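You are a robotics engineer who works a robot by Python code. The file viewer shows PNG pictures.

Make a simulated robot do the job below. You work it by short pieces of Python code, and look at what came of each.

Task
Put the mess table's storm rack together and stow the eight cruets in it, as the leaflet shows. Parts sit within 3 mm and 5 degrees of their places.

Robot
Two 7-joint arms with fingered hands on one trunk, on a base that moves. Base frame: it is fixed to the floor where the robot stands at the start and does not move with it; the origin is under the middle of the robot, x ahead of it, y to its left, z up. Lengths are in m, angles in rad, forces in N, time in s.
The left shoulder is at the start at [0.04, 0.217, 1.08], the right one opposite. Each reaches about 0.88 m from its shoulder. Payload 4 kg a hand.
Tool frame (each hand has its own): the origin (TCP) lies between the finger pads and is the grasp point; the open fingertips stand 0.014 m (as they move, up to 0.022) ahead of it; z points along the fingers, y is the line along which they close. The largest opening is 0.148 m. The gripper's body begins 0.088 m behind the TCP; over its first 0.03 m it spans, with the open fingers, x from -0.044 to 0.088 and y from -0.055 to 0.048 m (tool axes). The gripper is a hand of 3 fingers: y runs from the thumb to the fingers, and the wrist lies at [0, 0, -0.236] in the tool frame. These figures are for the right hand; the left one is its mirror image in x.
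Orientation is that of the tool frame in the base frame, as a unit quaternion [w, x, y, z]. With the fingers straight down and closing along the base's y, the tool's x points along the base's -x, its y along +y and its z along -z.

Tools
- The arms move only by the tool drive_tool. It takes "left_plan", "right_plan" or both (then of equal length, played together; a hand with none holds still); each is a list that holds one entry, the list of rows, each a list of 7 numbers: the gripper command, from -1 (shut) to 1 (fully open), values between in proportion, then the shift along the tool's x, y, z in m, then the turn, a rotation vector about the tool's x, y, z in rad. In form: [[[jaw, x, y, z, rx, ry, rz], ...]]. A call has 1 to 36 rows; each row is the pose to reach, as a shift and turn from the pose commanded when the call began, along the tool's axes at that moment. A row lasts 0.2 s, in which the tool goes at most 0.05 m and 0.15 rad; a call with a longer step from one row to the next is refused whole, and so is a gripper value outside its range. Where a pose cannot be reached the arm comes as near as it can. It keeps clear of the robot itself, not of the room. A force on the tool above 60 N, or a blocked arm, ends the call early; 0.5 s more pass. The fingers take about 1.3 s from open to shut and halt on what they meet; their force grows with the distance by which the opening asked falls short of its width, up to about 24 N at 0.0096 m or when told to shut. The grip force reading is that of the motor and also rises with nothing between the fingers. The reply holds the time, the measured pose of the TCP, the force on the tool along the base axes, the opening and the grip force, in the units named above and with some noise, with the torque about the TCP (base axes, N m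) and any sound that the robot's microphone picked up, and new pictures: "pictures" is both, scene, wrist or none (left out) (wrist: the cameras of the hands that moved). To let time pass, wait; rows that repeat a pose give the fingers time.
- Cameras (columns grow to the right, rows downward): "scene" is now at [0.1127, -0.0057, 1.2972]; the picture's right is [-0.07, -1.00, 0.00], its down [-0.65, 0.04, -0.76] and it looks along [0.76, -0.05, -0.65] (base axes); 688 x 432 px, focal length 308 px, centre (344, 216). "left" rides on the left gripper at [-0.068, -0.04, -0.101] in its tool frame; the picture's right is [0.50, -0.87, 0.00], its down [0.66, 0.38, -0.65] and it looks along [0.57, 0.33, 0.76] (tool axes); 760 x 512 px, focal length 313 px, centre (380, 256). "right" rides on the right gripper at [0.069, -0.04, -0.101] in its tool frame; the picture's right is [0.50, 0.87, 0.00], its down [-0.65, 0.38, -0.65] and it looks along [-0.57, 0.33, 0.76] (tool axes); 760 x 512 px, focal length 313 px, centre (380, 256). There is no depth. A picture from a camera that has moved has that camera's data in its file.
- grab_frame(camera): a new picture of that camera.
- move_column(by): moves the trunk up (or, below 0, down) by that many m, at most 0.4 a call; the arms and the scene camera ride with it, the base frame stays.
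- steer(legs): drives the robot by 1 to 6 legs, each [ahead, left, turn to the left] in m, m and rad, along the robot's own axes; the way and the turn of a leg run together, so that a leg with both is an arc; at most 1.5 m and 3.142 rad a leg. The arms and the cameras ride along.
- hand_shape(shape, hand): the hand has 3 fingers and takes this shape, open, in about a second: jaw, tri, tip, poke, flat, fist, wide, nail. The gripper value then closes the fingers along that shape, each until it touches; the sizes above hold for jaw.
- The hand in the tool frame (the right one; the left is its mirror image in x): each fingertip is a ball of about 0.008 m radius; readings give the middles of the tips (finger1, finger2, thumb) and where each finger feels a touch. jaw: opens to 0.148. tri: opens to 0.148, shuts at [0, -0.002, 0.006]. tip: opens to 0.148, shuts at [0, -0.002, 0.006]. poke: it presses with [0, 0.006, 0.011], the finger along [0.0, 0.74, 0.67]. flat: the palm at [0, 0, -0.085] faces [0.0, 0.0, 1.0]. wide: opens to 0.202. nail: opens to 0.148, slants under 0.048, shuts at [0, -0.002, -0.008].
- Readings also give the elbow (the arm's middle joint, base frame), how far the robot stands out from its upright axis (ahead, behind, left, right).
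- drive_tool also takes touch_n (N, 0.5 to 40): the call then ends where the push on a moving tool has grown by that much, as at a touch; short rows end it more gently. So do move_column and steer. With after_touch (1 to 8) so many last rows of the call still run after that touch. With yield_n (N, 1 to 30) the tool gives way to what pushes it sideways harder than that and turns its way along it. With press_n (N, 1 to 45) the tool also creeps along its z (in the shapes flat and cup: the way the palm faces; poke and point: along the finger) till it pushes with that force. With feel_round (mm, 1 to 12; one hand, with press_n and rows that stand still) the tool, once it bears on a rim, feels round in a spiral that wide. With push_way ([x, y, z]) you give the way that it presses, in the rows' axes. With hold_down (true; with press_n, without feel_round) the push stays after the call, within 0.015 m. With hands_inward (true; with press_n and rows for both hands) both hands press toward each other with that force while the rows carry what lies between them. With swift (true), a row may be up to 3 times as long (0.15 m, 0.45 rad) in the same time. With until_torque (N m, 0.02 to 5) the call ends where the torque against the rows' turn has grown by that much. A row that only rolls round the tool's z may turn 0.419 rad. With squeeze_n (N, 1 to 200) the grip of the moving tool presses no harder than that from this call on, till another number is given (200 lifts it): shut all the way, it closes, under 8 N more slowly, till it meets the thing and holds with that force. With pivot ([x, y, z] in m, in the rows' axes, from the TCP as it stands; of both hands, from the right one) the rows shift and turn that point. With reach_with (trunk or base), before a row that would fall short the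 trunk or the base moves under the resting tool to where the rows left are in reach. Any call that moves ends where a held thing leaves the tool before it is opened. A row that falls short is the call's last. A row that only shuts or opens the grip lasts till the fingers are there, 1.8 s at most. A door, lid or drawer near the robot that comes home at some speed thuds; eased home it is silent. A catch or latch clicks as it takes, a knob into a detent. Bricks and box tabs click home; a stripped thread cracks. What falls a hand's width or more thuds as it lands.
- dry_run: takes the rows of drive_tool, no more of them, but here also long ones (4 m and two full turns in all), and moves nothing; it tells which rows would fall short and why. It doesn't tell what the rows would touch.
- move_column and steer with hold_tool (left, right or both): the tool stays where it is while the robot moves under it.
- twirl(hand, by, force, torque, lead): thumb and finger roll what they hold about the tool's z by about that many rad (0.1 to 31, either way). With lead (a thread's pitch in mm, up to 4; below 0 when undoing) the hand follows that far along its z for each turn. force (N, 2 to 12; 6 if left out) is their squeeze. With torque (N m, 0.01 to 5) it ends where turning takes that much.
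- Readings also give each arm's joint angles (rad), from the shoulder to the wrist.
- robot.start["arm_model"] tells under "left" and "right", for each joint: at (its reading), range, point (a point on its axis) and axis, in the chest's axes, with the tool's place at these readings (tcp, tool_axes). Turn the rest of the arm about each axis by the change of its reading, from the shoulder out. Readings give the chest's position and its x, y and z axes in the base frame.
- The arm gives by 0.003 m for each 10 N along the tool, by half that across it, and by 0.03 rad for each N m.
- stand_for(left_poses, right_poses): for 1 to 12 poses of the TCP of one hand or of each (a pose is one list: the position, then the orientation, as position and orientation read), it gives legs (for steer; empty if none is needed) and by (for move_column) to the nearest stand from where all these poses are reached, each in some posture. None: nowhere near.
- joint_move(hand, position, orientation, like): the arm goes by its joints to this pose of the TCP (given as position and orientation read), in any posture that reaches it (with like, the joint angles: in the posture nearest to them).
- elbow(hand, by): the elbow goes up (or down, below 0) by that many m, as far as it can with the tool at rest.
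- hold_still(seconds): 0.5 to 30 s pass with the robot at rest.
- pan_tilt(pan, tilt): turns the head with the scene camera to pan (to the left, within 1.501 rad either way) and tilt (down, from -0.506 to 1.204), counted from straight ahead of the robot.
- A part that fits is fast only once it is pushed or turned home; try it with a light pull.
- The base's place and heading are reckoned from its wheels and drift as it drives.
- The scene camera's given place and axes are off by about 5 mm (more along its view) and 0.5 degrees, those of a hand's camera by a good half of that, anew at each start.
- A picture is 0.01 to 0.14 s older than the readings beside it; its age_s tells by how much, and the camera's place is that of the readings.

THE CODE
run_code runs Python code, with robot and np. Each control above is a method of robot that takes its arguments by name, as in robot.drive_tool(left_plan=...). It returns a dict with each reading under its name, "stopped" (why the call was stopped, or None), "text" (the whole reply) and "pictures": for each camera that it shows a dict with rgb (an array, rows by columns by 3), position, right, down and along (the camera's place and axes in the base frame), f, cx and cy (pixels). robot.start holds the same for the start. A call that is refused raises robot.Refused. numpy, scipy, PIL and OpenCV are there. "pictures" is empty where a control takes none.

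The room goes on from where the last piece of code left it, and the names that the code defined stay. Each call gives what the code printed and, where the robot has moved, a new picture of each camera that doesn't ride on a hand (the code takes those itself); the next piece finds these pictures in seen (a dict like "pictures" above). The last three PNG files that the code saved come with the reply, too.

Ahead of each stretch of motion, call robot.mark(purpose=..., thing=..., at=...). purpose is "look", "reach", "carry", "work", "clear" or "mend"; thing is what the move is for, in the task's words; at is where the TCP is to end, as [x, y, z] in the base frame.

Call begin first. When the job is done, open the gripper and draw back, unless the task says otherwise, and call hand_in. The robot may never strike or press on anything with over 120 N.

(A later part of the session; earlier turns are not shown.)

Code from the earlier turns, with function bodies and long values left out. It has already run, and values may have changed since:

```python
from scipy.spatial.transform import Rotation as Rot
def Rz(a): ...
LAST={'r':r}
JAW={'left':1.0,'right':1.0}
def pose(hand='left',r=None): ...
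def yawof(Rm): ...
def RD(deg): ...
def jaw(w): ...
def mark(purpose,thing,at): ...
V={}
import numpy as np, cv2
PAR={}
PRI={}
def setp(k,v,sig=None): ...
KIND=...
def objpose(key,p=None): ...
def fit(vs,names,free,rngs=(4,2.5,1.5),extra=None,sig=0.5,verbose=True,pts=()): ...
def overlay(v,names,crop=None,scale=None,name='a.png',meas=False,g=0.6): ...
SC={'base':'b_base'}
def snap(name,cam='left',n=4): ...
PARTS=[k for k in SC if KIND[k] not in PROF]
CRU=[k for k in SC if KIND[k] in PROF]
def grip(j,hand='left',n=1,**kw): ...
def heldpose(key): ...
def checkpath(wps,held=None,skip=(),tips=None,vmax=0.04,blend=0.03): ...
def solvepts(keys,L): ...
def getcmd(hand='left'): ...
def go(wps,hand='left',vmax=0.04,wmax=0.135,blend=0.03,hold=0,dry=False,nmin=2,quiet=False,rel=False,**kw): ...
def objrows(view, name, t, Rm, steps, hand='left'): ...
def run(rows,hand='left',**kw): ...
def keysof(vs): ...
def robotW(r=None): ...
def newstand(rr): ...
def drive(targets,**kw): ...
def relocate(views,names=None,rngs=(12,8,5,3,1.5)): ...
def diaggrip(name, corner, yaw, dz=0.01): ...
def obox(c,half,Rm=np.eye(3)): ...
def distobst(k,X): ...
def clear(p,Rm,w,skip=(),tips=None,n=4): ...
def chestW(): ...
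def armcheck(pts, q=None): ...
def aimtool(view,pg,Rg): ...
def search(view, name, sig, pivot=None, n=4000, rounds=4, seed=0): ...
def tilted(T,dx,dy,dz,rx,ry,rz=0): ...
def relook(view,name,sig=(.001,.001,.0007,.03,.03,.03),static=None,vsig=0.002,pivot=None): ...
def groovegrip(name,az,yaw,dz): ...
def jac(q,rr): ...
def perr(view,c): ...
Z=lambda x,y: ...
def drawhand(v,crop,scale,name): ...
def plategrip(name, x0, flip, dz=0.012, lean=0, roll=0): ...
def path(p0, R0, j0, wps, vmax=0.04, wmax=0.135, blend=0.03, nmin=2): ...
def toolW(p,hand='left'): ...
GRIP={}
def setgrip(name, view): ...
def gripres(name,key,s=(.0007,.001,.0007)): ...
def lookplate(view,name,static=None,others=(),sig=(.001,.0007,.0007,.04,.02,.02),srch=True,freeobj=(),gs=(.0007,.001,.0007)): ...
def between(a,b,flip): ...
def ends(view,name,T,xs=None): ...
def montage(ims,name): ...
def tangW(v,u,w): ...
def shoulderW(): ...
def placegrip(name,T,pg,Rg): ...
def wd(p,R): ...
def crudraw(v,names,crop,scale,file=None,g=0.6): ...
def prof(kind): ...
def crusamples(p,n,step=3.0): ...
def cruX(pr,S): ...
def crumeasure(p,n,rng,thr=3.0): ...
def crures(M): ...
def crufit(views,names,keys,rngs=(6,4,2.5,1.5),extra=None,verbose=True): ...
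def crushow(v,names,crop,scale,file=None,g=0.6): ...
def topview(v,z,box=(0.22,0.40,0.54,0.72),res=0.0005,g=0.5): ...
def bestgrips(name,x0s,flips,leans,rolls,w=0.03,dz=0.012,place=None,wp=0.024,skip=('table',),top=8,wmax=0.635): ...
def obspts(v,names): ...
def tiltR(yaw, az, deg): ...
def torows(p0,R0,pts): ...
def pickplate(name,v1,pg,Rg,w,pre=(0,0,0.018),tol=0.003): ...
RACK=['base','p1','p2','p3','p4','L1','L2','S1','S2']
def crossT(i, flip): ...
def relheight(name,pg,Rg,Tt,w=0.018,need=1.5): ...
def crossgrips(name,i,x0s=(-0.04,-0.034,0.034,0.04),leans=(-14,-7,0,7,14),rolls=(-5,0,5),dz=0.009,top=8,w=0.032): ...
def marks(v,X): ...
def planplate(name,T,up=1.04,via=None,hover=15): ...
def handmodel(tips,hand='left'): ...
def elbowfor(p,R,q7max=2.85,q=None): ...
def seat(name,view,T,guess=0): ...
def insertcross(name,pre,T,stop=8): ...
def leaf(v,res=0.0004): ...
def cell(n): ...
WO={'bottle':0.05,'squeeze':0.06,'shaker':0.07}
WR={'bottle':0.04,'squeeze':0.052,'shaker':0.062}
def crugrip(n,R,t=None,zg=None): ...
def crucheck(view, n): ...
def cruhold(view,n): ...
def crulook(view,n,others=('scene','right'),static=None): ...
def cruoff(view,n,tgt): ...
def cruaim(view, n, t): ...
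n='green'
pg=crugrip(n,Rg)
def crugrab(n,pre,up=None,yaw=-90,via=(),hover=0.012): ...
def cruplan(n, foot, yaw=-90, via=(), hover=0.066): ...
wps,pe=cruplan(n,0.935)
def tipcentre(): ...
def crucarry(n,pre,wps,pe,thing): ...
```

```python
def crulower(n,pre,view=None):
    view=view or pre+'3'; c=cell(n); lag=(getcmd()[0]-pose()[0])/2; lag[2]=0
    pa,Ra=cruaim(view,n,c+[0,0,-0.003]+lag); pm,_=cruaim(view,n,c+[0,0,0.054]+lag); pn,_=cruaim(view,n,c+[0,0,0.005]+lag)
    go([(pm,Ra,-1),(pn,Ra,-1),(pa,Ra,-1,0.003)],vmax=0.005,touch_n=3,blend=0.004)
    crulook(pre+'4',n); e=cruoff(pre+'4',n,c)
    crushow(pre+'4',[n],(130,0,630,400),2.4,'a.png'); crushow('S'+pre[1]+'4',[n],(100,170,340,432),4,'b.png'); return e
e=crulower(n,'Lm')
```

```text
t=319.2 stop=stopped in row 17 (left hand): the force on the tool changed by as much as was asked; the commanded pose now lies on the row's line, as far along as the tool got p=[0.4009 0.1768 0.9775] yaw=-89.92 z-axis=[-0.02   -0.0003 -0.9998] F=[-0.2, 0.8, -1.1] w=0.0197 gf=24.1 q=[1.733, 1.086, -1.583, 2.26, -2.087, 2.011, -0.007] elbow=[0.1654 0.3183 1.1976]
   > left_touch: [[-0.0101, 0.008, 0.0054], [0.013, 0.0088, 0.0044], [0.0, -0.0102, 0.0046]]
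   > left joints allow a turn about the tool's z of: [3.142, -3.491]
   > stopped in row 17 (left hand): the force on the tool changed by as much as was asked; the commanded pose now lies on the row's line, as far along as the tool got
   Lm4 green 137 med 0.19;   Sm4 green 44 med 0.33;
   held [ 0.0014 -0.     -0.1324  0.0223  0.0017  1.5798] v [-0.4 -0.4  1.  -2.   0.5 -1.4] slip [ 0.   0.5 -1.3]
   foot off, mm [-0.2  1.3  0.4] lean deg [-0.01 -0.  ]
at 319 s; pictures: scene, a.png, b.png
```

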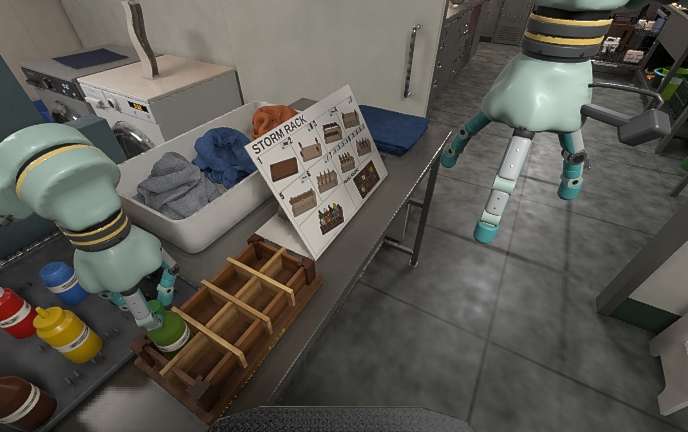

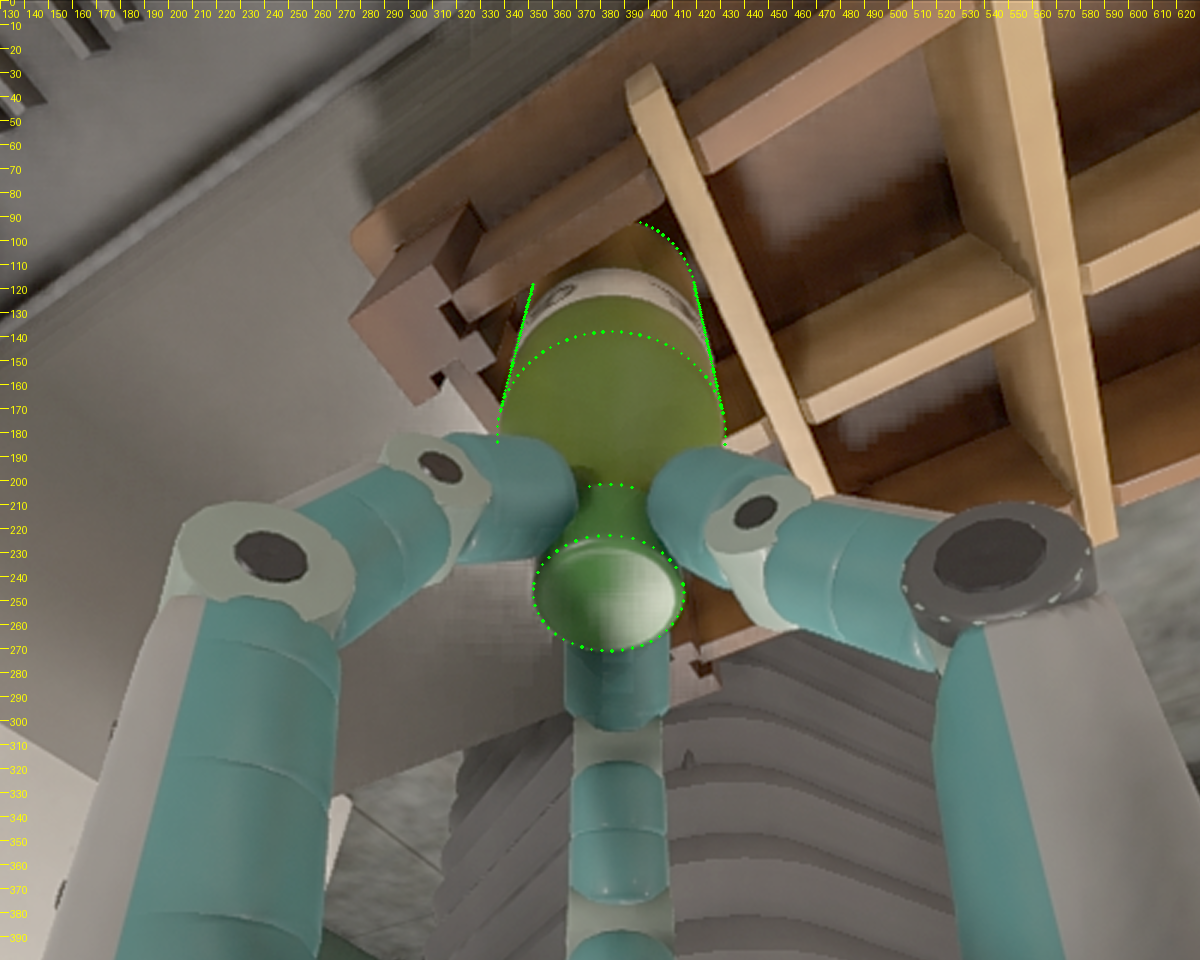

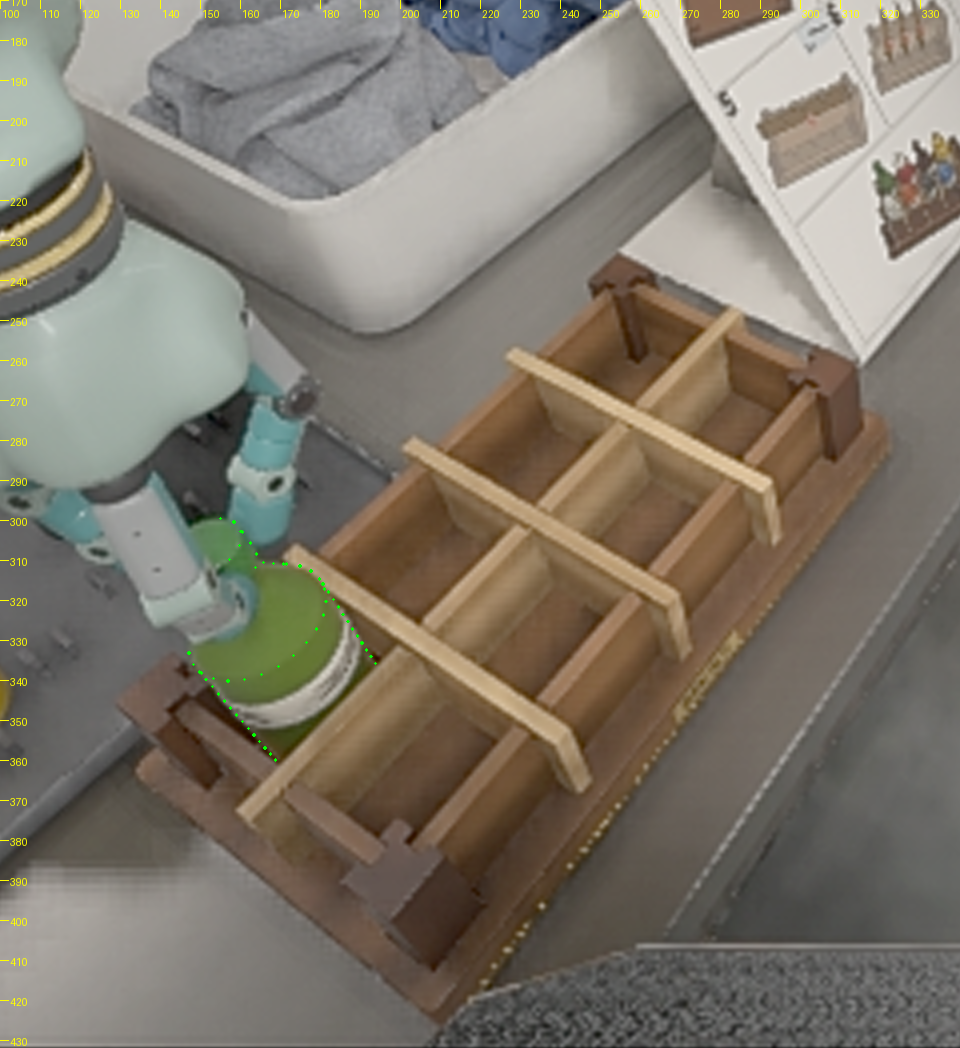

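```python
def crurelease(n,pre,thing):
    mark('clear',thing,pose()[0]+[0,0,0.05])
    t=objpose(SC[n],V[pre+'4'])[0] if SC[n]=='h_'+pre+'4' else cell(n)
    grip(jaw(WR[KIND[n]]))
    key='f_'+n; setp(key,[t[0],t[1],0.8458,0,0,0],(.005,.005,.0007,.006,.006,.01)); SC[n]=key
    vs=[pre+'5','S'+pre[1]+'5','R'+pre[1]+'5']
    for v,c in zip(vs,('left','scene','right')):
        snap(v,c); PRI['v_'+v]=(np.zeros(6),np.array([.002]*3+[.002]*3))
        if c!='left': V[v]['pair']=vs[0]
    fit(vs,RACK,['v_'+v for v in vs],rngs=(5,3,1.5),verbose=False)
    crufit(vs,[n],[key],rngs=(5,3,1.5)); print('   stands off, mm',np.round((PAR[key][:3]-cell(n))*1000,1),np.round(np.degrees(PAR[key][3:5]),2))
def crureach(n,yaw,top,via=(),R=None,rise=0.035):
    Rg=RD(yaw) if R is None else R; pg=crugrip(n,Rg); w=WO[KIND[n]]; p0,R0=pose()
    wps=[(p0+[0,0,rise],R0,JAW['left'],0.02),(np.array([p0[0],p0[1]+0.01,top]),R0,None)]+[(np.array([x,y,top]),Rg,jaw(w)) for x,y in via]+[(np.array([pg[0],pg[1]-0.01,max(top-0.02,pg[2]+0.07)]),Rg,jaw(w)),(pg+[0,0,0.045],Rg,None),(pg+[0,0,0.02],Rg,None,0.015),(pg,Rg,jaw(w),0.007)]
    checkpath(wps); armcheck(go(wps,dry=True)); return wps,pg
crurelease(n,'Lm','green bottle')
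n='red'; wps,pg=crureach(n,-90,1.025)
```

```text
t=320.4 stop=None p=[0.3995 0.1751 0.9775] yaw=-89.92 z-axis=[-0.0212  0.0013 -0.9998] F=[-0.5, -0.3, -0.3] w=0.0398 gf=0.1 q=[1.731, 1.087, -1.583, 2.264, -2.087, 2.011, -0.003] elbow=[0.1654 0.3183 1.1976]
   > left_mean force: [0.33, -0.06, 0.19]
   > right_mean force: [-0.2, 0.22, 0.18]
   > left joints allow a turn about the tool's z of: [3.142, -3.491]
   tips [[-0.0243, 0.0132, 0.006], [0.0238, 0.0143, 0.0052], [-0.0006, -0.0277, 0.0059]] torque [-0.02, 0.0, -0.02]
   Lm5 green 180 med 0.22;   Sm5 green 46 med 0.30;
   stands off, mm [-0.5  1.5  0.6] [-0.21  0.18]
  clear ('hand', 'green') (5.1, array([0.399, 0.175, 0.981]))
  clear ('hand', 'red') (9.9, array([0.282, 0.486, 0.939]))
  clear ('hand', 'blue') (27.0, array([0.282, 0.486, 0.939]))
  clear ('hand', 'yellow') (32.8, array([0.324, 0.372, 1.015]))
  clear ('hand', 'p1') (67.5, array([0.399, 0.175, 0.981]))
  clear ('hand', 'cA') (71.5, array([0.399, 0.175, 0.981]))
17 rows: every row is in reach
  arm: least clearance (np.float64(0.143), 'red') ik error 0.0002 last q [ 1.79  1.36 -1.82  1.31 -2.11  1.87 -1.17] elbow [0.0652 0.3109 1.1812]
at 320 s; pictures: scene
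```

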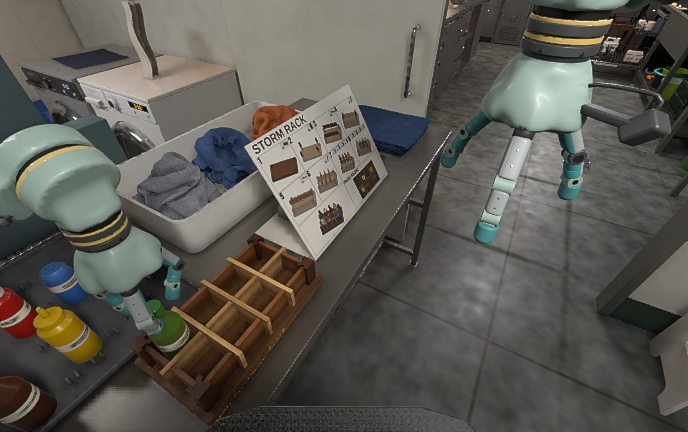

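```python
import inspect
n='red'; wps,pg=crureach(n,-90,1.025)
mark('reach','ketchup bottle',pg); go(wps); e=crucheck('Ln1',n)
crushow('Ln1',CRU,(130,0,630,400),2.4,'a.png')
```

```text
clear ('hand', 'green') (5.1, array([0.399, 0.175, 0.981]))
  clear ('hand', 'red') (9.9, array([0.282, 0.486, 0.939]))
  clear ('hand', 'blue') (27.0, array([0.282, 0.486, 0.939]))
  clear ('hand', 'yellow') (32.8, array([0.324, 0.372, 1.015]))
  clear ('hand', 'p1') (67.5, array([0.399, 0.175, 0.981]))
  clear ('hand', 'cA') (71.5, array([0.399, 0.175, 0.981]))
17 rows: every row is in reach
  arm: least clearance (np.float64(0.143), 'red') ik error 0.0002 last q [ 1.79  1.36 -1.82  1.31 -2.11  1.87 -1.17] elbow [0.0652 0.3109 1.1812]
t=324.3 stop=None p=[0.2821 0.4873 0.938 ] yaw=-89.92 z-axis=[-0.0016 -0.0012 -1.    ] F=[-0.1, 0.8, 0.9] w=0.0588 gf=0.1 q=[1.744, 1.377, -1.752, 1.333, -2.15, 1.902, -1.175] elbow=[0.0641 0.3121 1.1777]
   > left joints allow a turn about the tool's z of: [1.745, -4.189]
   Ln1 red 115 med 0.26;
   cruet from the tips' middle, mm [1.1 0.6 1.1] model [0.6 1.4]
at 324 s; pictures: scene, a.png
```

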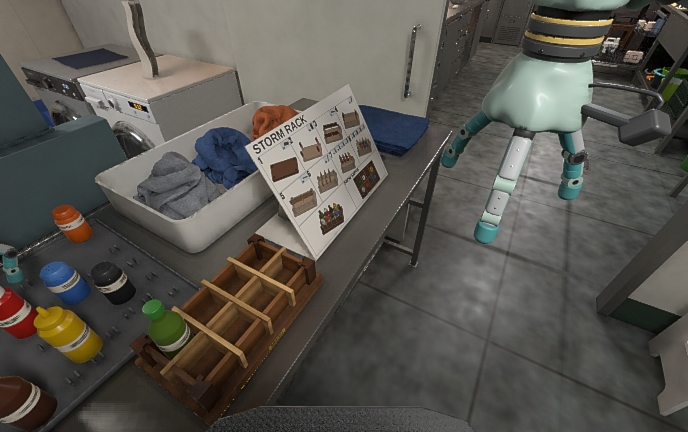

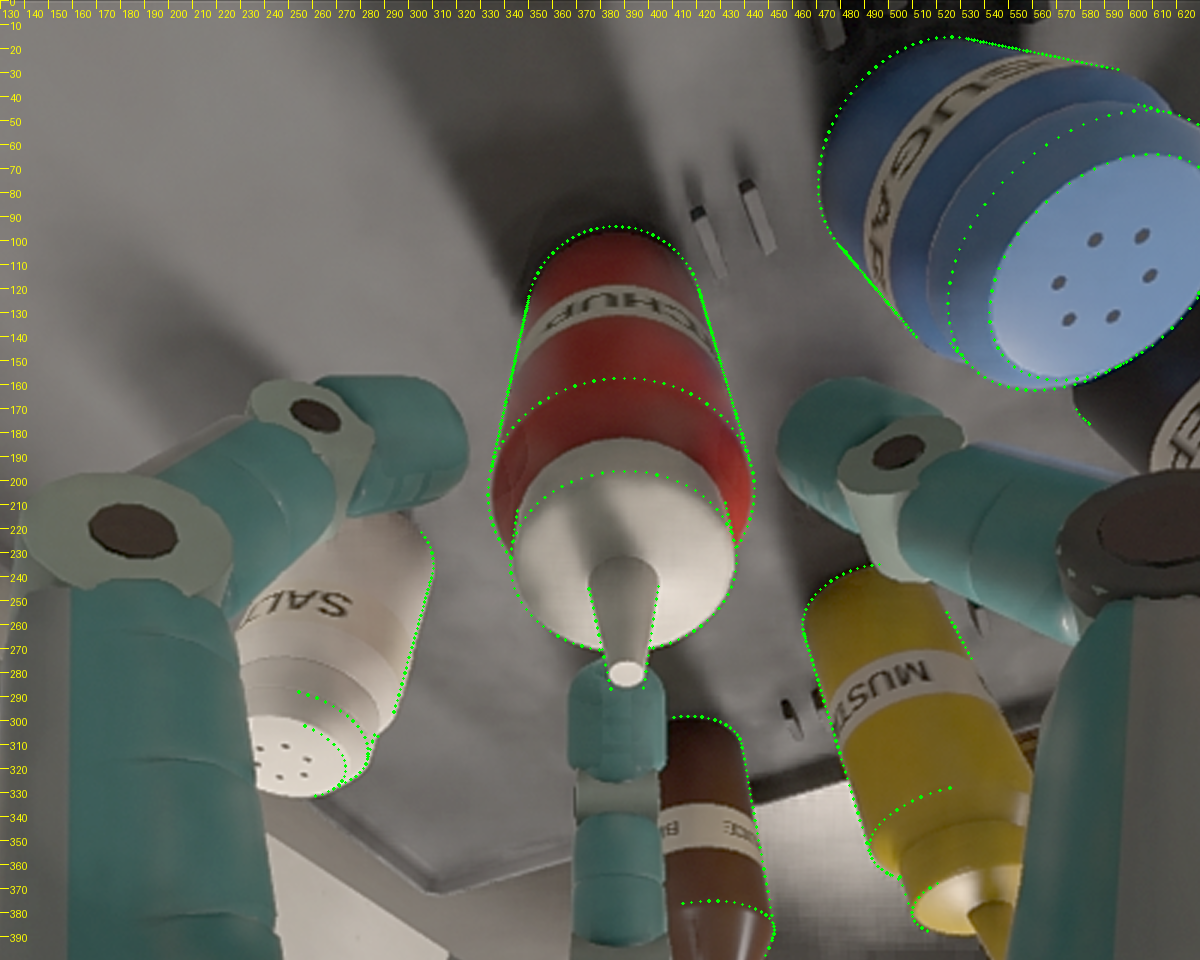

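```python
crugrab(n,'Ln')
print(cell('red'),cell('green'),cell('brown'),cell('yellow'))
for foot,via in [(0.935,[(0.39,0.36),(0.46,0.26)]),(0.985,[(0.44,0.27)])]:
    print('---',foot,via); wps,pe=cruplan(n,foot,yaw=-90,via=via)
```

```text
t=325.9 stop=None p=[0.2823 0.4875 0.938 ] yaw=-89.92 z-axis=[-0.0016 -0.0012 -1.    ] F=[0.4, -0.2, -0.3] w=0.0322 gf=3.2 q=[1.744, 1.377, -1.752, 1.333, -2.15, 1.902, -1.175] elbow=[0.0641 0.3121 1.1777]
   > left_mean force: [0.04, 0.32, 0.12]
   > left_touch: [[-0.0153, 0.0101, 0.0069], [0.0165, 0.0102, 0.0066], [-0.0001, -0.019, 0.0066]]
   > right_mean force: [0.03, 0.07, -0.01]
   > left joints allow a turn about the tool's z of: [1.745, -4.189]
   tips [[-0.021, 0.0121, 0.0058], [0.0232, 0.0123, 0.006], [-0.0003, -0.0237, 0.0061]] torque [0.0, -0.06, 0.04]
t=327.1 stop=None p=[0.2824 0.4868 0.9376] yaw=-89.92 z-axis=[-0.0016 -0.0012 -1.    ] F=[-0.1, -0.5, -0.6] w=0.033 gf=16.7 q=[1.742, 1.377, -1.752, 1.337, -2.15, 1.902, -1.171] elbow=[0.0641 0.3121 1.1777]
   > left_mean force: [0.09, 0.43, 0.0]
   > left_touch: [[-0.0147, 0.0095, 0.0056], [0.0164, 0.0107, 0.0049], [-0.0003, -0.0178, 0.0052]]
   > right_mean force: [0.13, 0.02, 0.01]
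   > left joints allow a turn about the tool's z of: [1.745, -4.189]
   tips [[-0.0207, 0.0108, 0.007], [0.0218, 0.0126, 0.0049], [0.0, -0.0227, 0.0051]] torque [0.02, -0.01, 0.01]
   Ln2 red 149 med 0.21;
   foot [0.2821 0.4854 0.823 ] lean [0.1317 0.1633] slip [ 1.1538  0.0478 -0.4401]
[0.4657 0.1733 0.8458] [0.3977 0.1735 0.8458] [0.5337 0.1731 0.8458] [0.6017 0.1729 0.8458]
--- 0.935 [(0.39, 0.36), (0.46, 0.26)]
  clear ('red', 'cC') (4.5, array([0.466, 0.174, 0.96 ]))
  clear ('red', 'cA') (5.0, array([0.466, 0.174, 1.002]))
  clear ('red', 'L2') (5.2, array([0.466, 0.174, 0.964]))
  clear ('red', 'D') (5.4, array([0.466, 0.174, 0.973]))
  clear ('red', 'green') (18.8, array([0.466, 0.175, 1.029]))
  clear ('red', 'black') (21.6, array([0.387, 0.362, 1.05 ]))
21 rows: every row is in reach
  arm: least clearance (np.float64(0.137), 'brown') ik error 0.0002 last q [ 1.54  0.92 -1.43  2.07 -2.24  2.08 -0.07] elbow [0.2264 0.3143 1.1623]
--- 0.985 [(0.44, 0.27)]
  clear ('red', 'cC') (4.5, array([0.466, 0.174, 0.96 ]))
  clear ('red', 'cA') (4.9, array([0.466, 0.174, 1.008]))
  clear ('red', 'L2') (5.2, array([0.466, 0.174, 0.96 ]))
  clear ('red', 'D') (5.4, array([0.466, 0.174, 0.979]))
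  clear ('red', 'green') (18.8, array([0.466, 0.174, 1.045]))
  clear ('hand', 'green') (32.5, array([0.466, 0.174, 0.96 ]))
27 rows: every row is in reach
  arm: least clearance (np.float64(0.118), 'brown') ik error 0.0002 last q [ 1.45  0.91 -1.3   2.07 -2.33  2.2  -0.13] elbow [0.2291 0.313  1.1432]
at 327 s; pictures: scene, a.png
```

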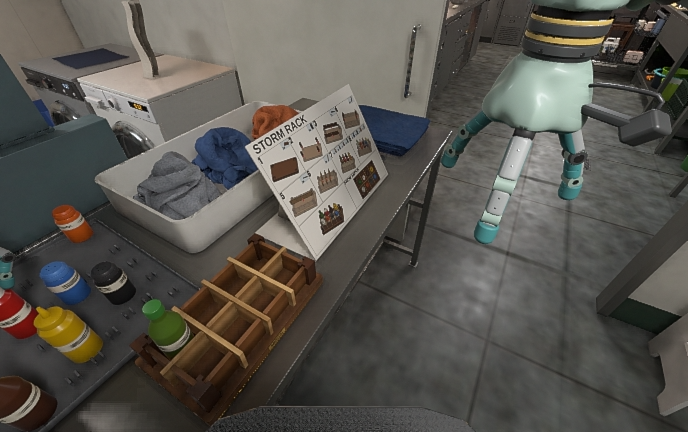

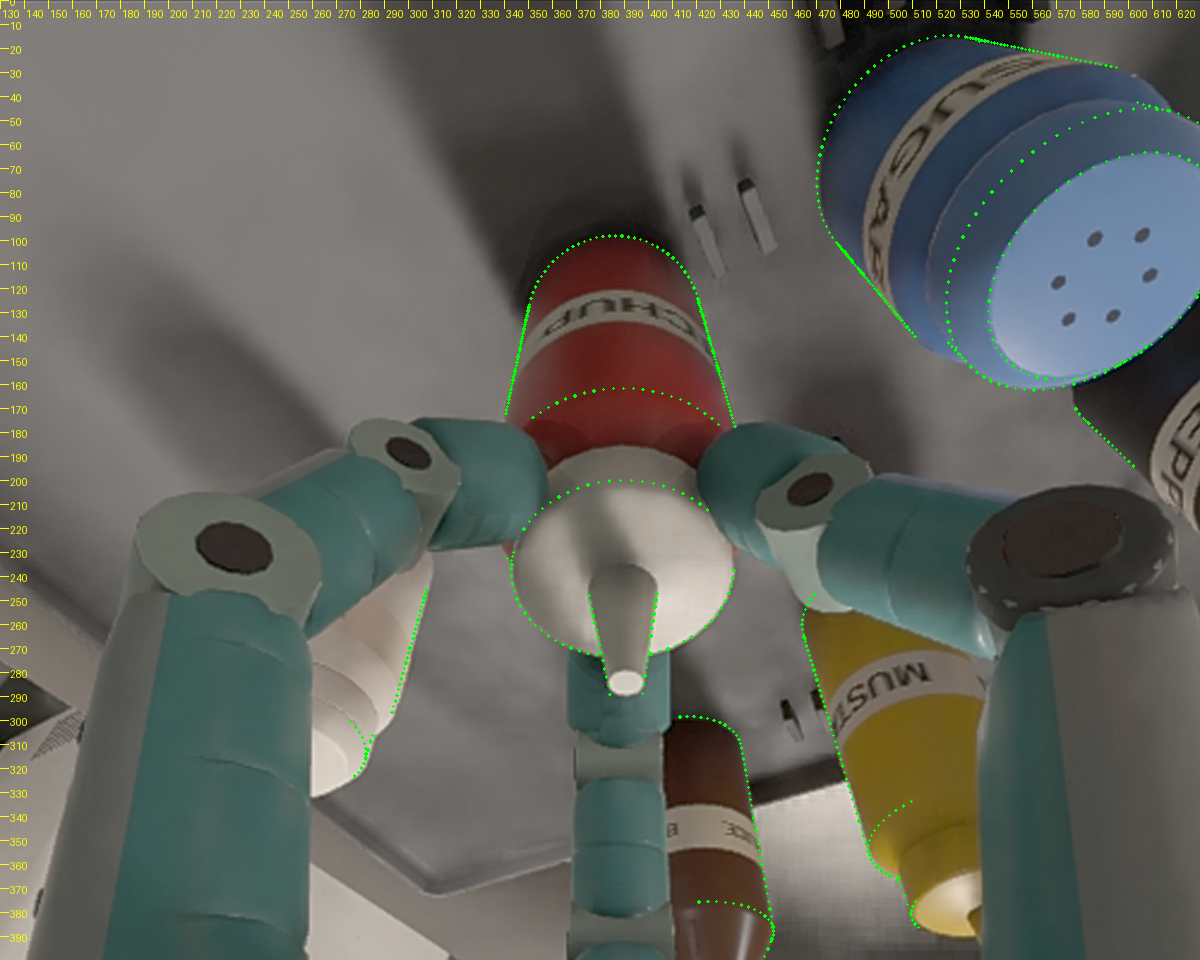

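```python
wps,pe=cruplan(n,0.945,yaw=-90,via=[(0.395,0.365),(0.462,0.26)])
crucarry(n,'Ln',wps,pe,'ketchup bottle')
```

```text
clear ('red', 'cC') (4.5, array([0.466, 0.174, 0.96 ]))
  clear ('red', 'cA') (4.9, array([0.466, 0.174, 1.008]))
  clear ('red', 'L2') (5.2, array([0.466, 0.174, 0.96 ]))
  clear ('red', 'D') (5.4, array([0.466, 0.174, 0.979]))
  clear ('red', 'green') (18.8, array([0.466, 0.175, 1.044]))
  clear ('red', 'black') (30.4, array([0.38 , 0.381, 1.06 ]))
22 rows: every row is in reach
  arm: least clearance (np.float64(0.133), 'brown') ik error 0.0002 last q [ 1.52  0.92 -1.4   2.07 -2.25  2.11 -0.08] elbow [0.2269 0.3141 1.1582]
t=332.3 stop=None p=[0.4648 0.1744 1.0263] yaw=-89.92 z-axis=[-0.0012  0.0016 -1.    ] F=[0.0, 0.0, -2.4] w=0.0329 gf=23.8 q=[1.707, 0.916, -1.415, 2.049, -2.155, 2.203, -0.136] elbow=[0.2242 0.308  1.2051]
   > left_touch: [[-0.015, 0.0102, 0.006], [0.0173, 0.0104, 0.005], [0.0009, -0.018, 0.0049]]
   > left joints allow a turn about the tool's z of: [2.967, -3.491]
   tips [[-0.0207, 0.0108, 0.007], [0.0207, 0.0126, 0.0046], [0.0, -0.0227, 0.0051]]
   Ln3 red 165 med 0.22;   Sn3 red 48 med 0.29;
   held [ 0.0015  0.0001 -0.1141  0.0014 -0.0057  0.8537] v [-0.3  1.3  0.4 -2.2  1.5  0.3] slip [ 0.4 -0.7 -1.5]
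   foot off, mm [-1.3  0.7  0.8] lean deg [0.09 0.39]
   lag [0.9174 0.0744 0.0618]
at 332 s; pictures: scene, a.png, b.png
```

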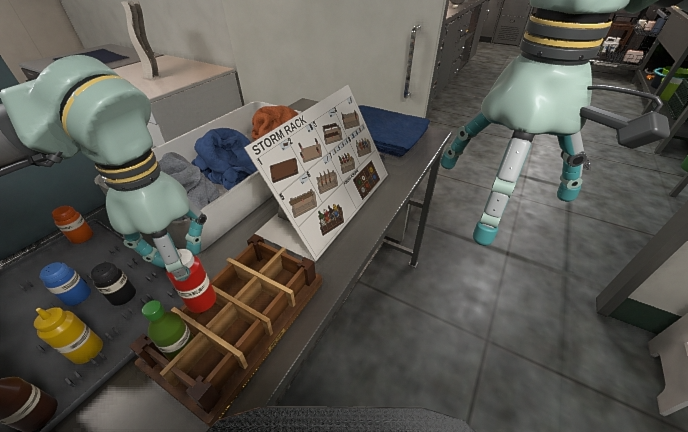

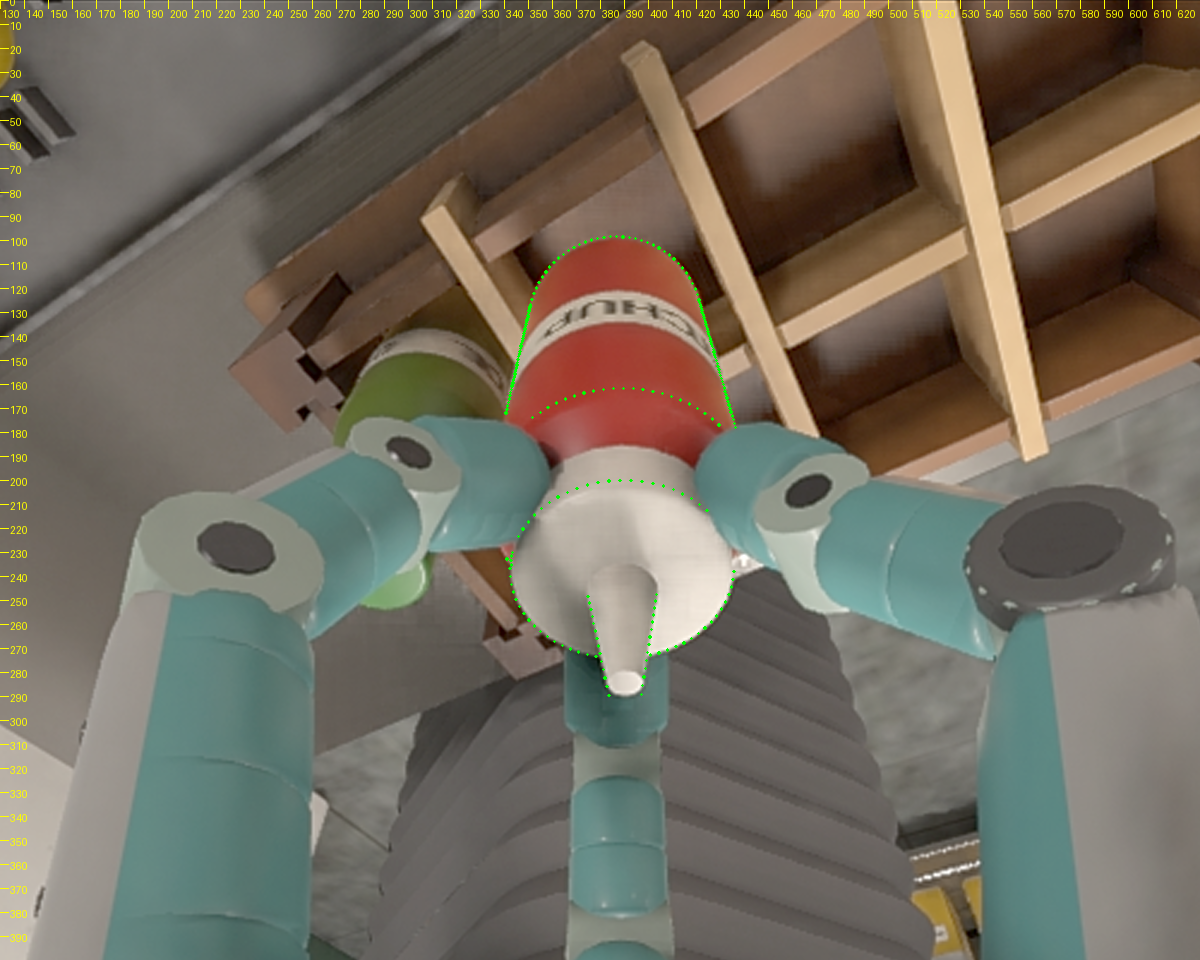

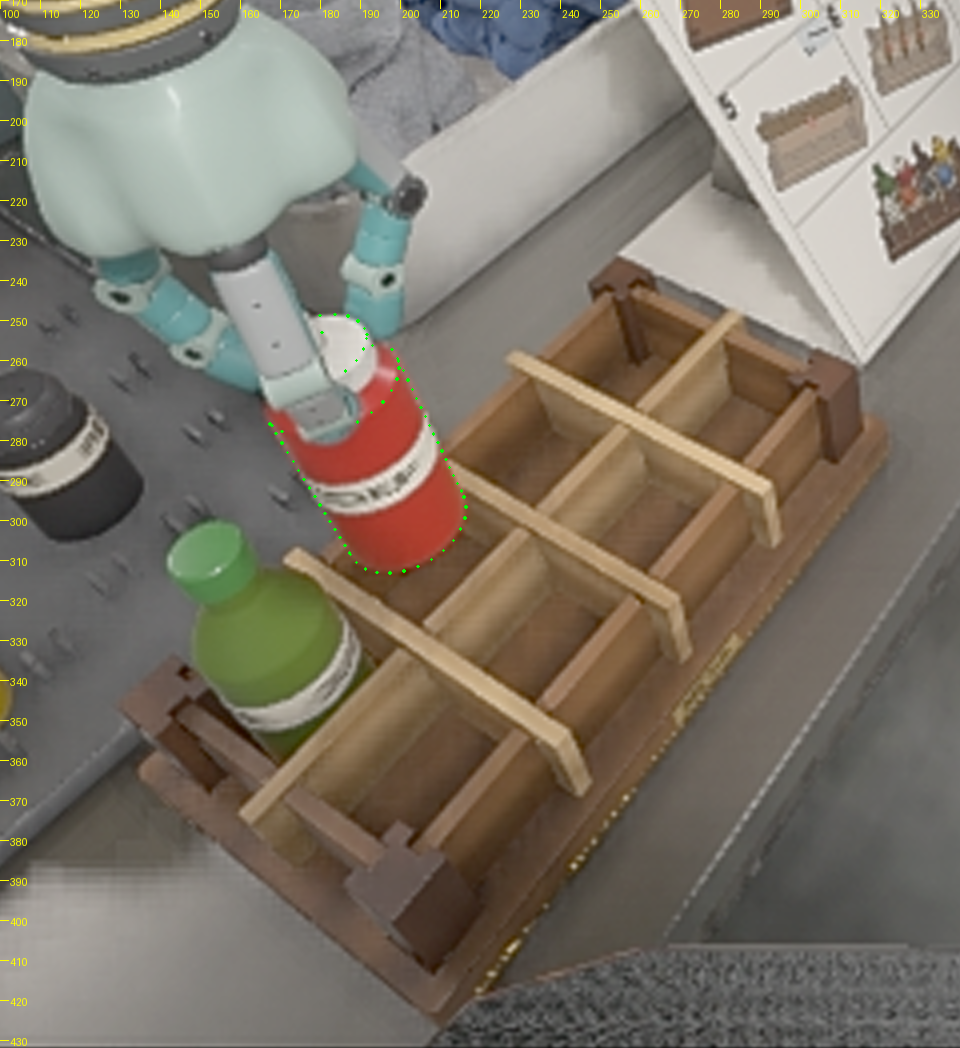

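```python
e=crulower(n,'Ln')
```

```text
t=336.2 stop=stopped in row 17 (left hand): the force on the tool changed by as much as was asked; the commanded pose now lies on the row's line, as far along as the tool got p=[0.4655 0.1723 0.9605] yaw=-89.92 z-axis=[-0.0033  0.0075 -1.    ] F=[0.2, -0.9, -1.2] w=0.0329 gf=24.8 q=[1.553, 0.925, -1.44, 2.096, -2.232, 2.073, -0.047] elbow=[0.2227 0.3142 1.1654]
   > left_touch: [[-0.0152, 0.009, 0.0055], [0.0168, 0.0104, 0.0048], [-0.0002, -0.0177, 0.0045]]
   > left joints allow a turn about the tool's z of: [3.142, -3.491]
   > stopped in row 17 (left hand): the force on the tool changed by as much as was asked; the commanded pose now lies on the row's line, as far along as the tool got
   Ln4 red 157 med 0.16;   Sn4 red 26 med 0.27;
   held [ 0.0013  0.0004 -0.1141  0.0031 -0.0012  0.8535] v [-0.1  1.6 -0.7 -1.   0.3  0.5] slip [ 0.7 -0.8 -1.4]
   foot off, mm [-0.3  0.  -0.1] lean deg [ 0.03 -0.25]
at 336 s; pictures: scene, a.png, b.png
```

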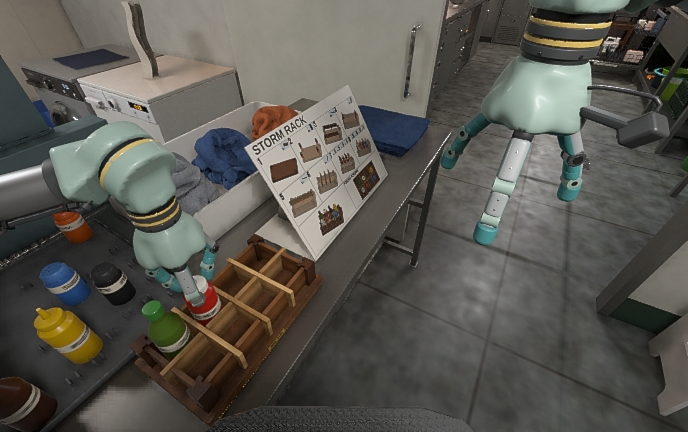

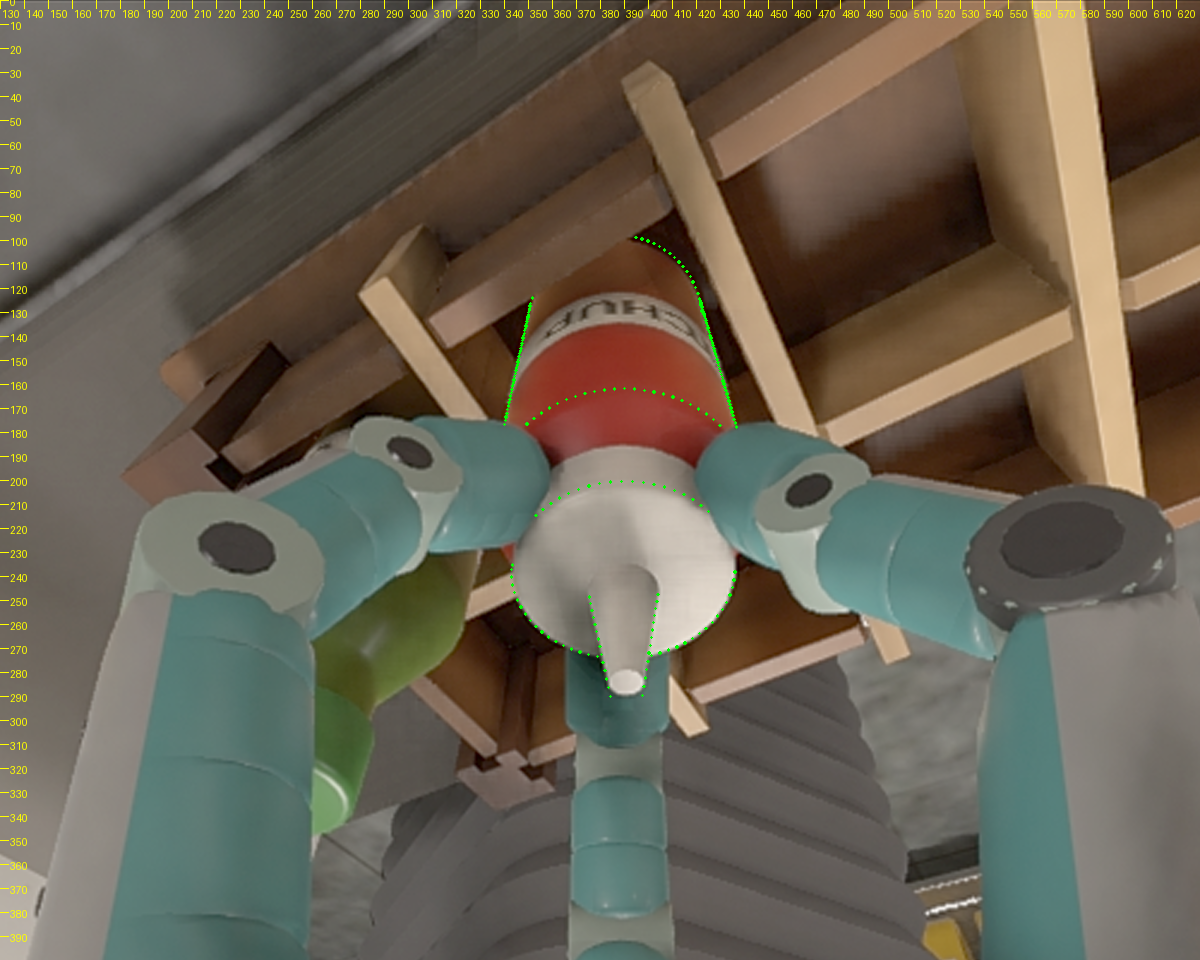

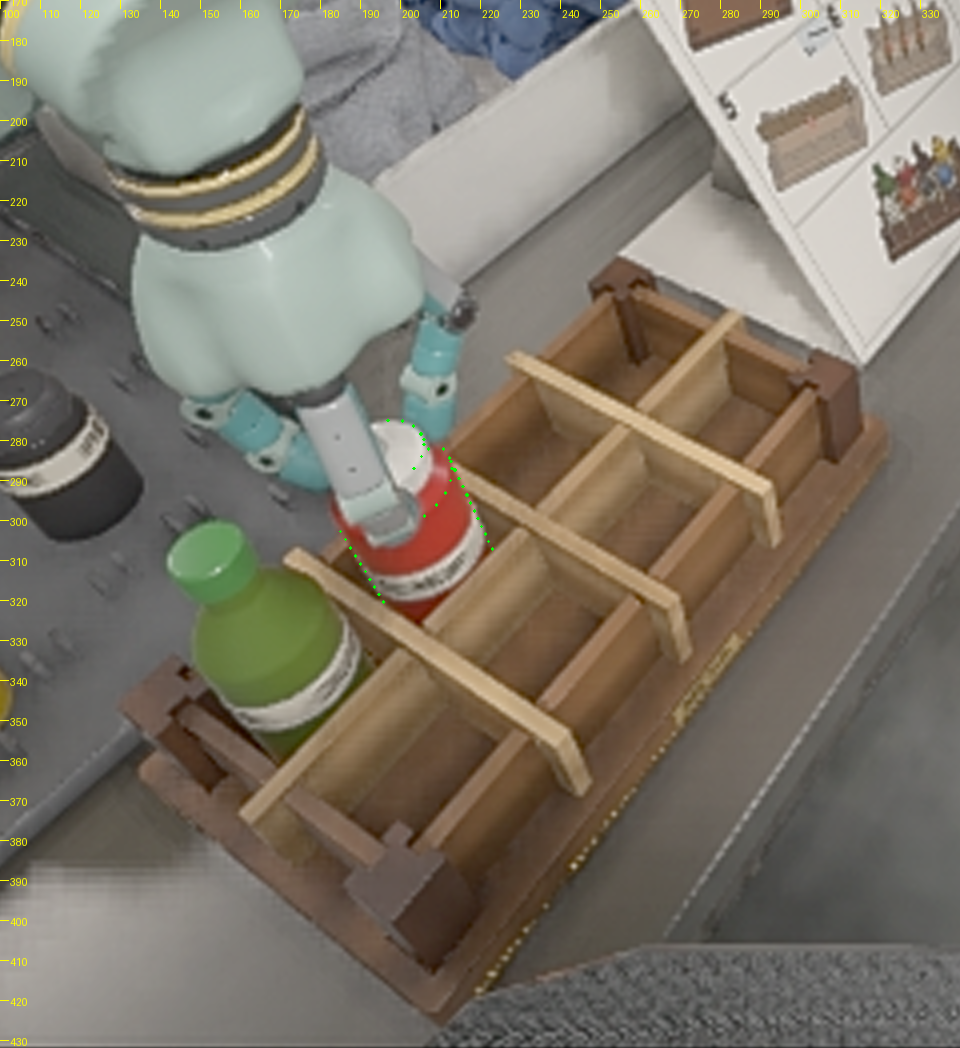

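```python
crurelease(n,'Ln','ketchup bottle')
crushow('Ln5',CRU,(130,0,630,400),2.4,'a.png')
n='brown'; wps,pg=crureach(n,-90,1.03,rise=0.045)
```

```text
t=337.4 stop=None p=[0.4657 0.1735 0.9605] yaw=-89.92 z-axis=[-0.0017  0.0088 -1.    ] F=[-0.4, -0.2, -0.5] w=0.0516 gf=0.0 q=[1.552, 0.923, -1.44, 2.096, -2.234, 2.073, -0.044] elbow=[0.2267 0.312  1.1651]
   > left_mean force: [-0.1, 0.37, 0.03]
   > right_mean force: [0.11, -0.04, -0.01]
   > left joints allow a turn about the tool's z of: [3.142, -3.491]
   tips [[-0.03, 0.0174, 0.0056], [0.0308, 0.0174, 0.0065], [0.0002, -0.0334, 0.0065]] torque [-0.02, -0.02, 0.01]
   Ln5 red 200 med 0.16;   Sn5 red 30 med 0.34;
   stands off, mm [-0.3 -0.   0.1] [0.05 0.  ]
  clear ('hand', 'red') (5.6, array([0.466, 0.174, 0.965]))
  clear ('hand', 'brown') (11.3, array([0.217, 0.304, 0.966]))
  clear ('hand', 'green') (31.8, array([0.406, 0.21 , 1.03 ]))
  clear ('hand', 'yellow') (44.2, array([0.217, 0.304, 0.958]))
  clear ('hand', 'D') (56.2, array([0.466, 0.174, 0.965]))
  clear ('hand', 'cC') (56.7, array([0.466, 0.174, 0.965]))
17 rows: every row is in reach
  arm: least clearance (np.float64(0.144), 'brown') ik error 0.0001 last q [ 1.81  1.74 -1.68  2.19 -2.24  2.1  -0.77] elbow [-0.0567  0.2579  1.1573]
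at 337 s; pictures: scene, a.png
```

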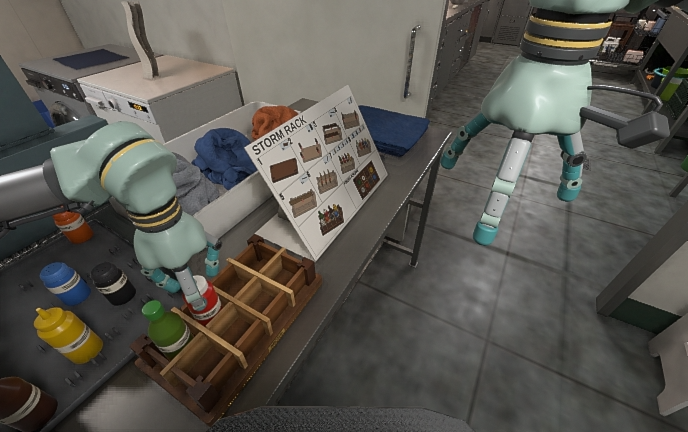

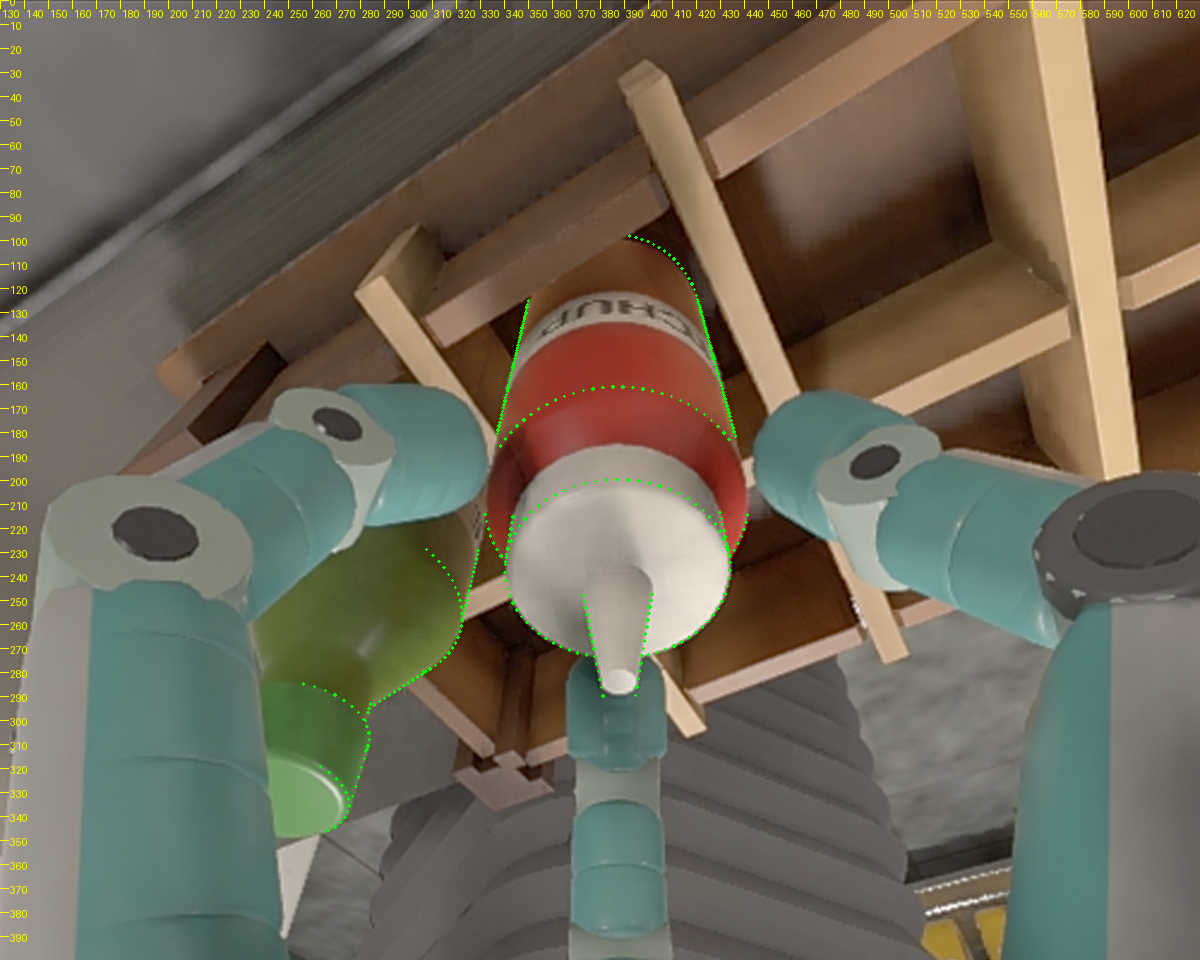

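```python
mark('reach','brown sauce bottle',pg); go(wps); e=crucheck('Lo1',n)
crushow('Lo1',CRU,(130,0,630,400),2.4,'a.png')
```

```text
t=341.3 stop=None p=[0.2136 0.3043 0.9586] yaw=-89.99 z-axis=[ 0.  0. -1.] F=[-0.2, 0.2, -0.3] w=0.0504 gf=0.1 q=[1.758, 1.749, -1.625, 2.203, -2.234, 2.087, -0.768] elbow=[-0.063   0.2563  1.1621]
   > left joints allow a turn about the tool's z of: [2.269, -4.189]
   Lo1 brown 143 med 0.27;
   cruet from the tips' middle, mm [ 1.9 -1.3 -0.5] model [-1.1 -0.8]
at 341 s; pictures: scene, a.png
```

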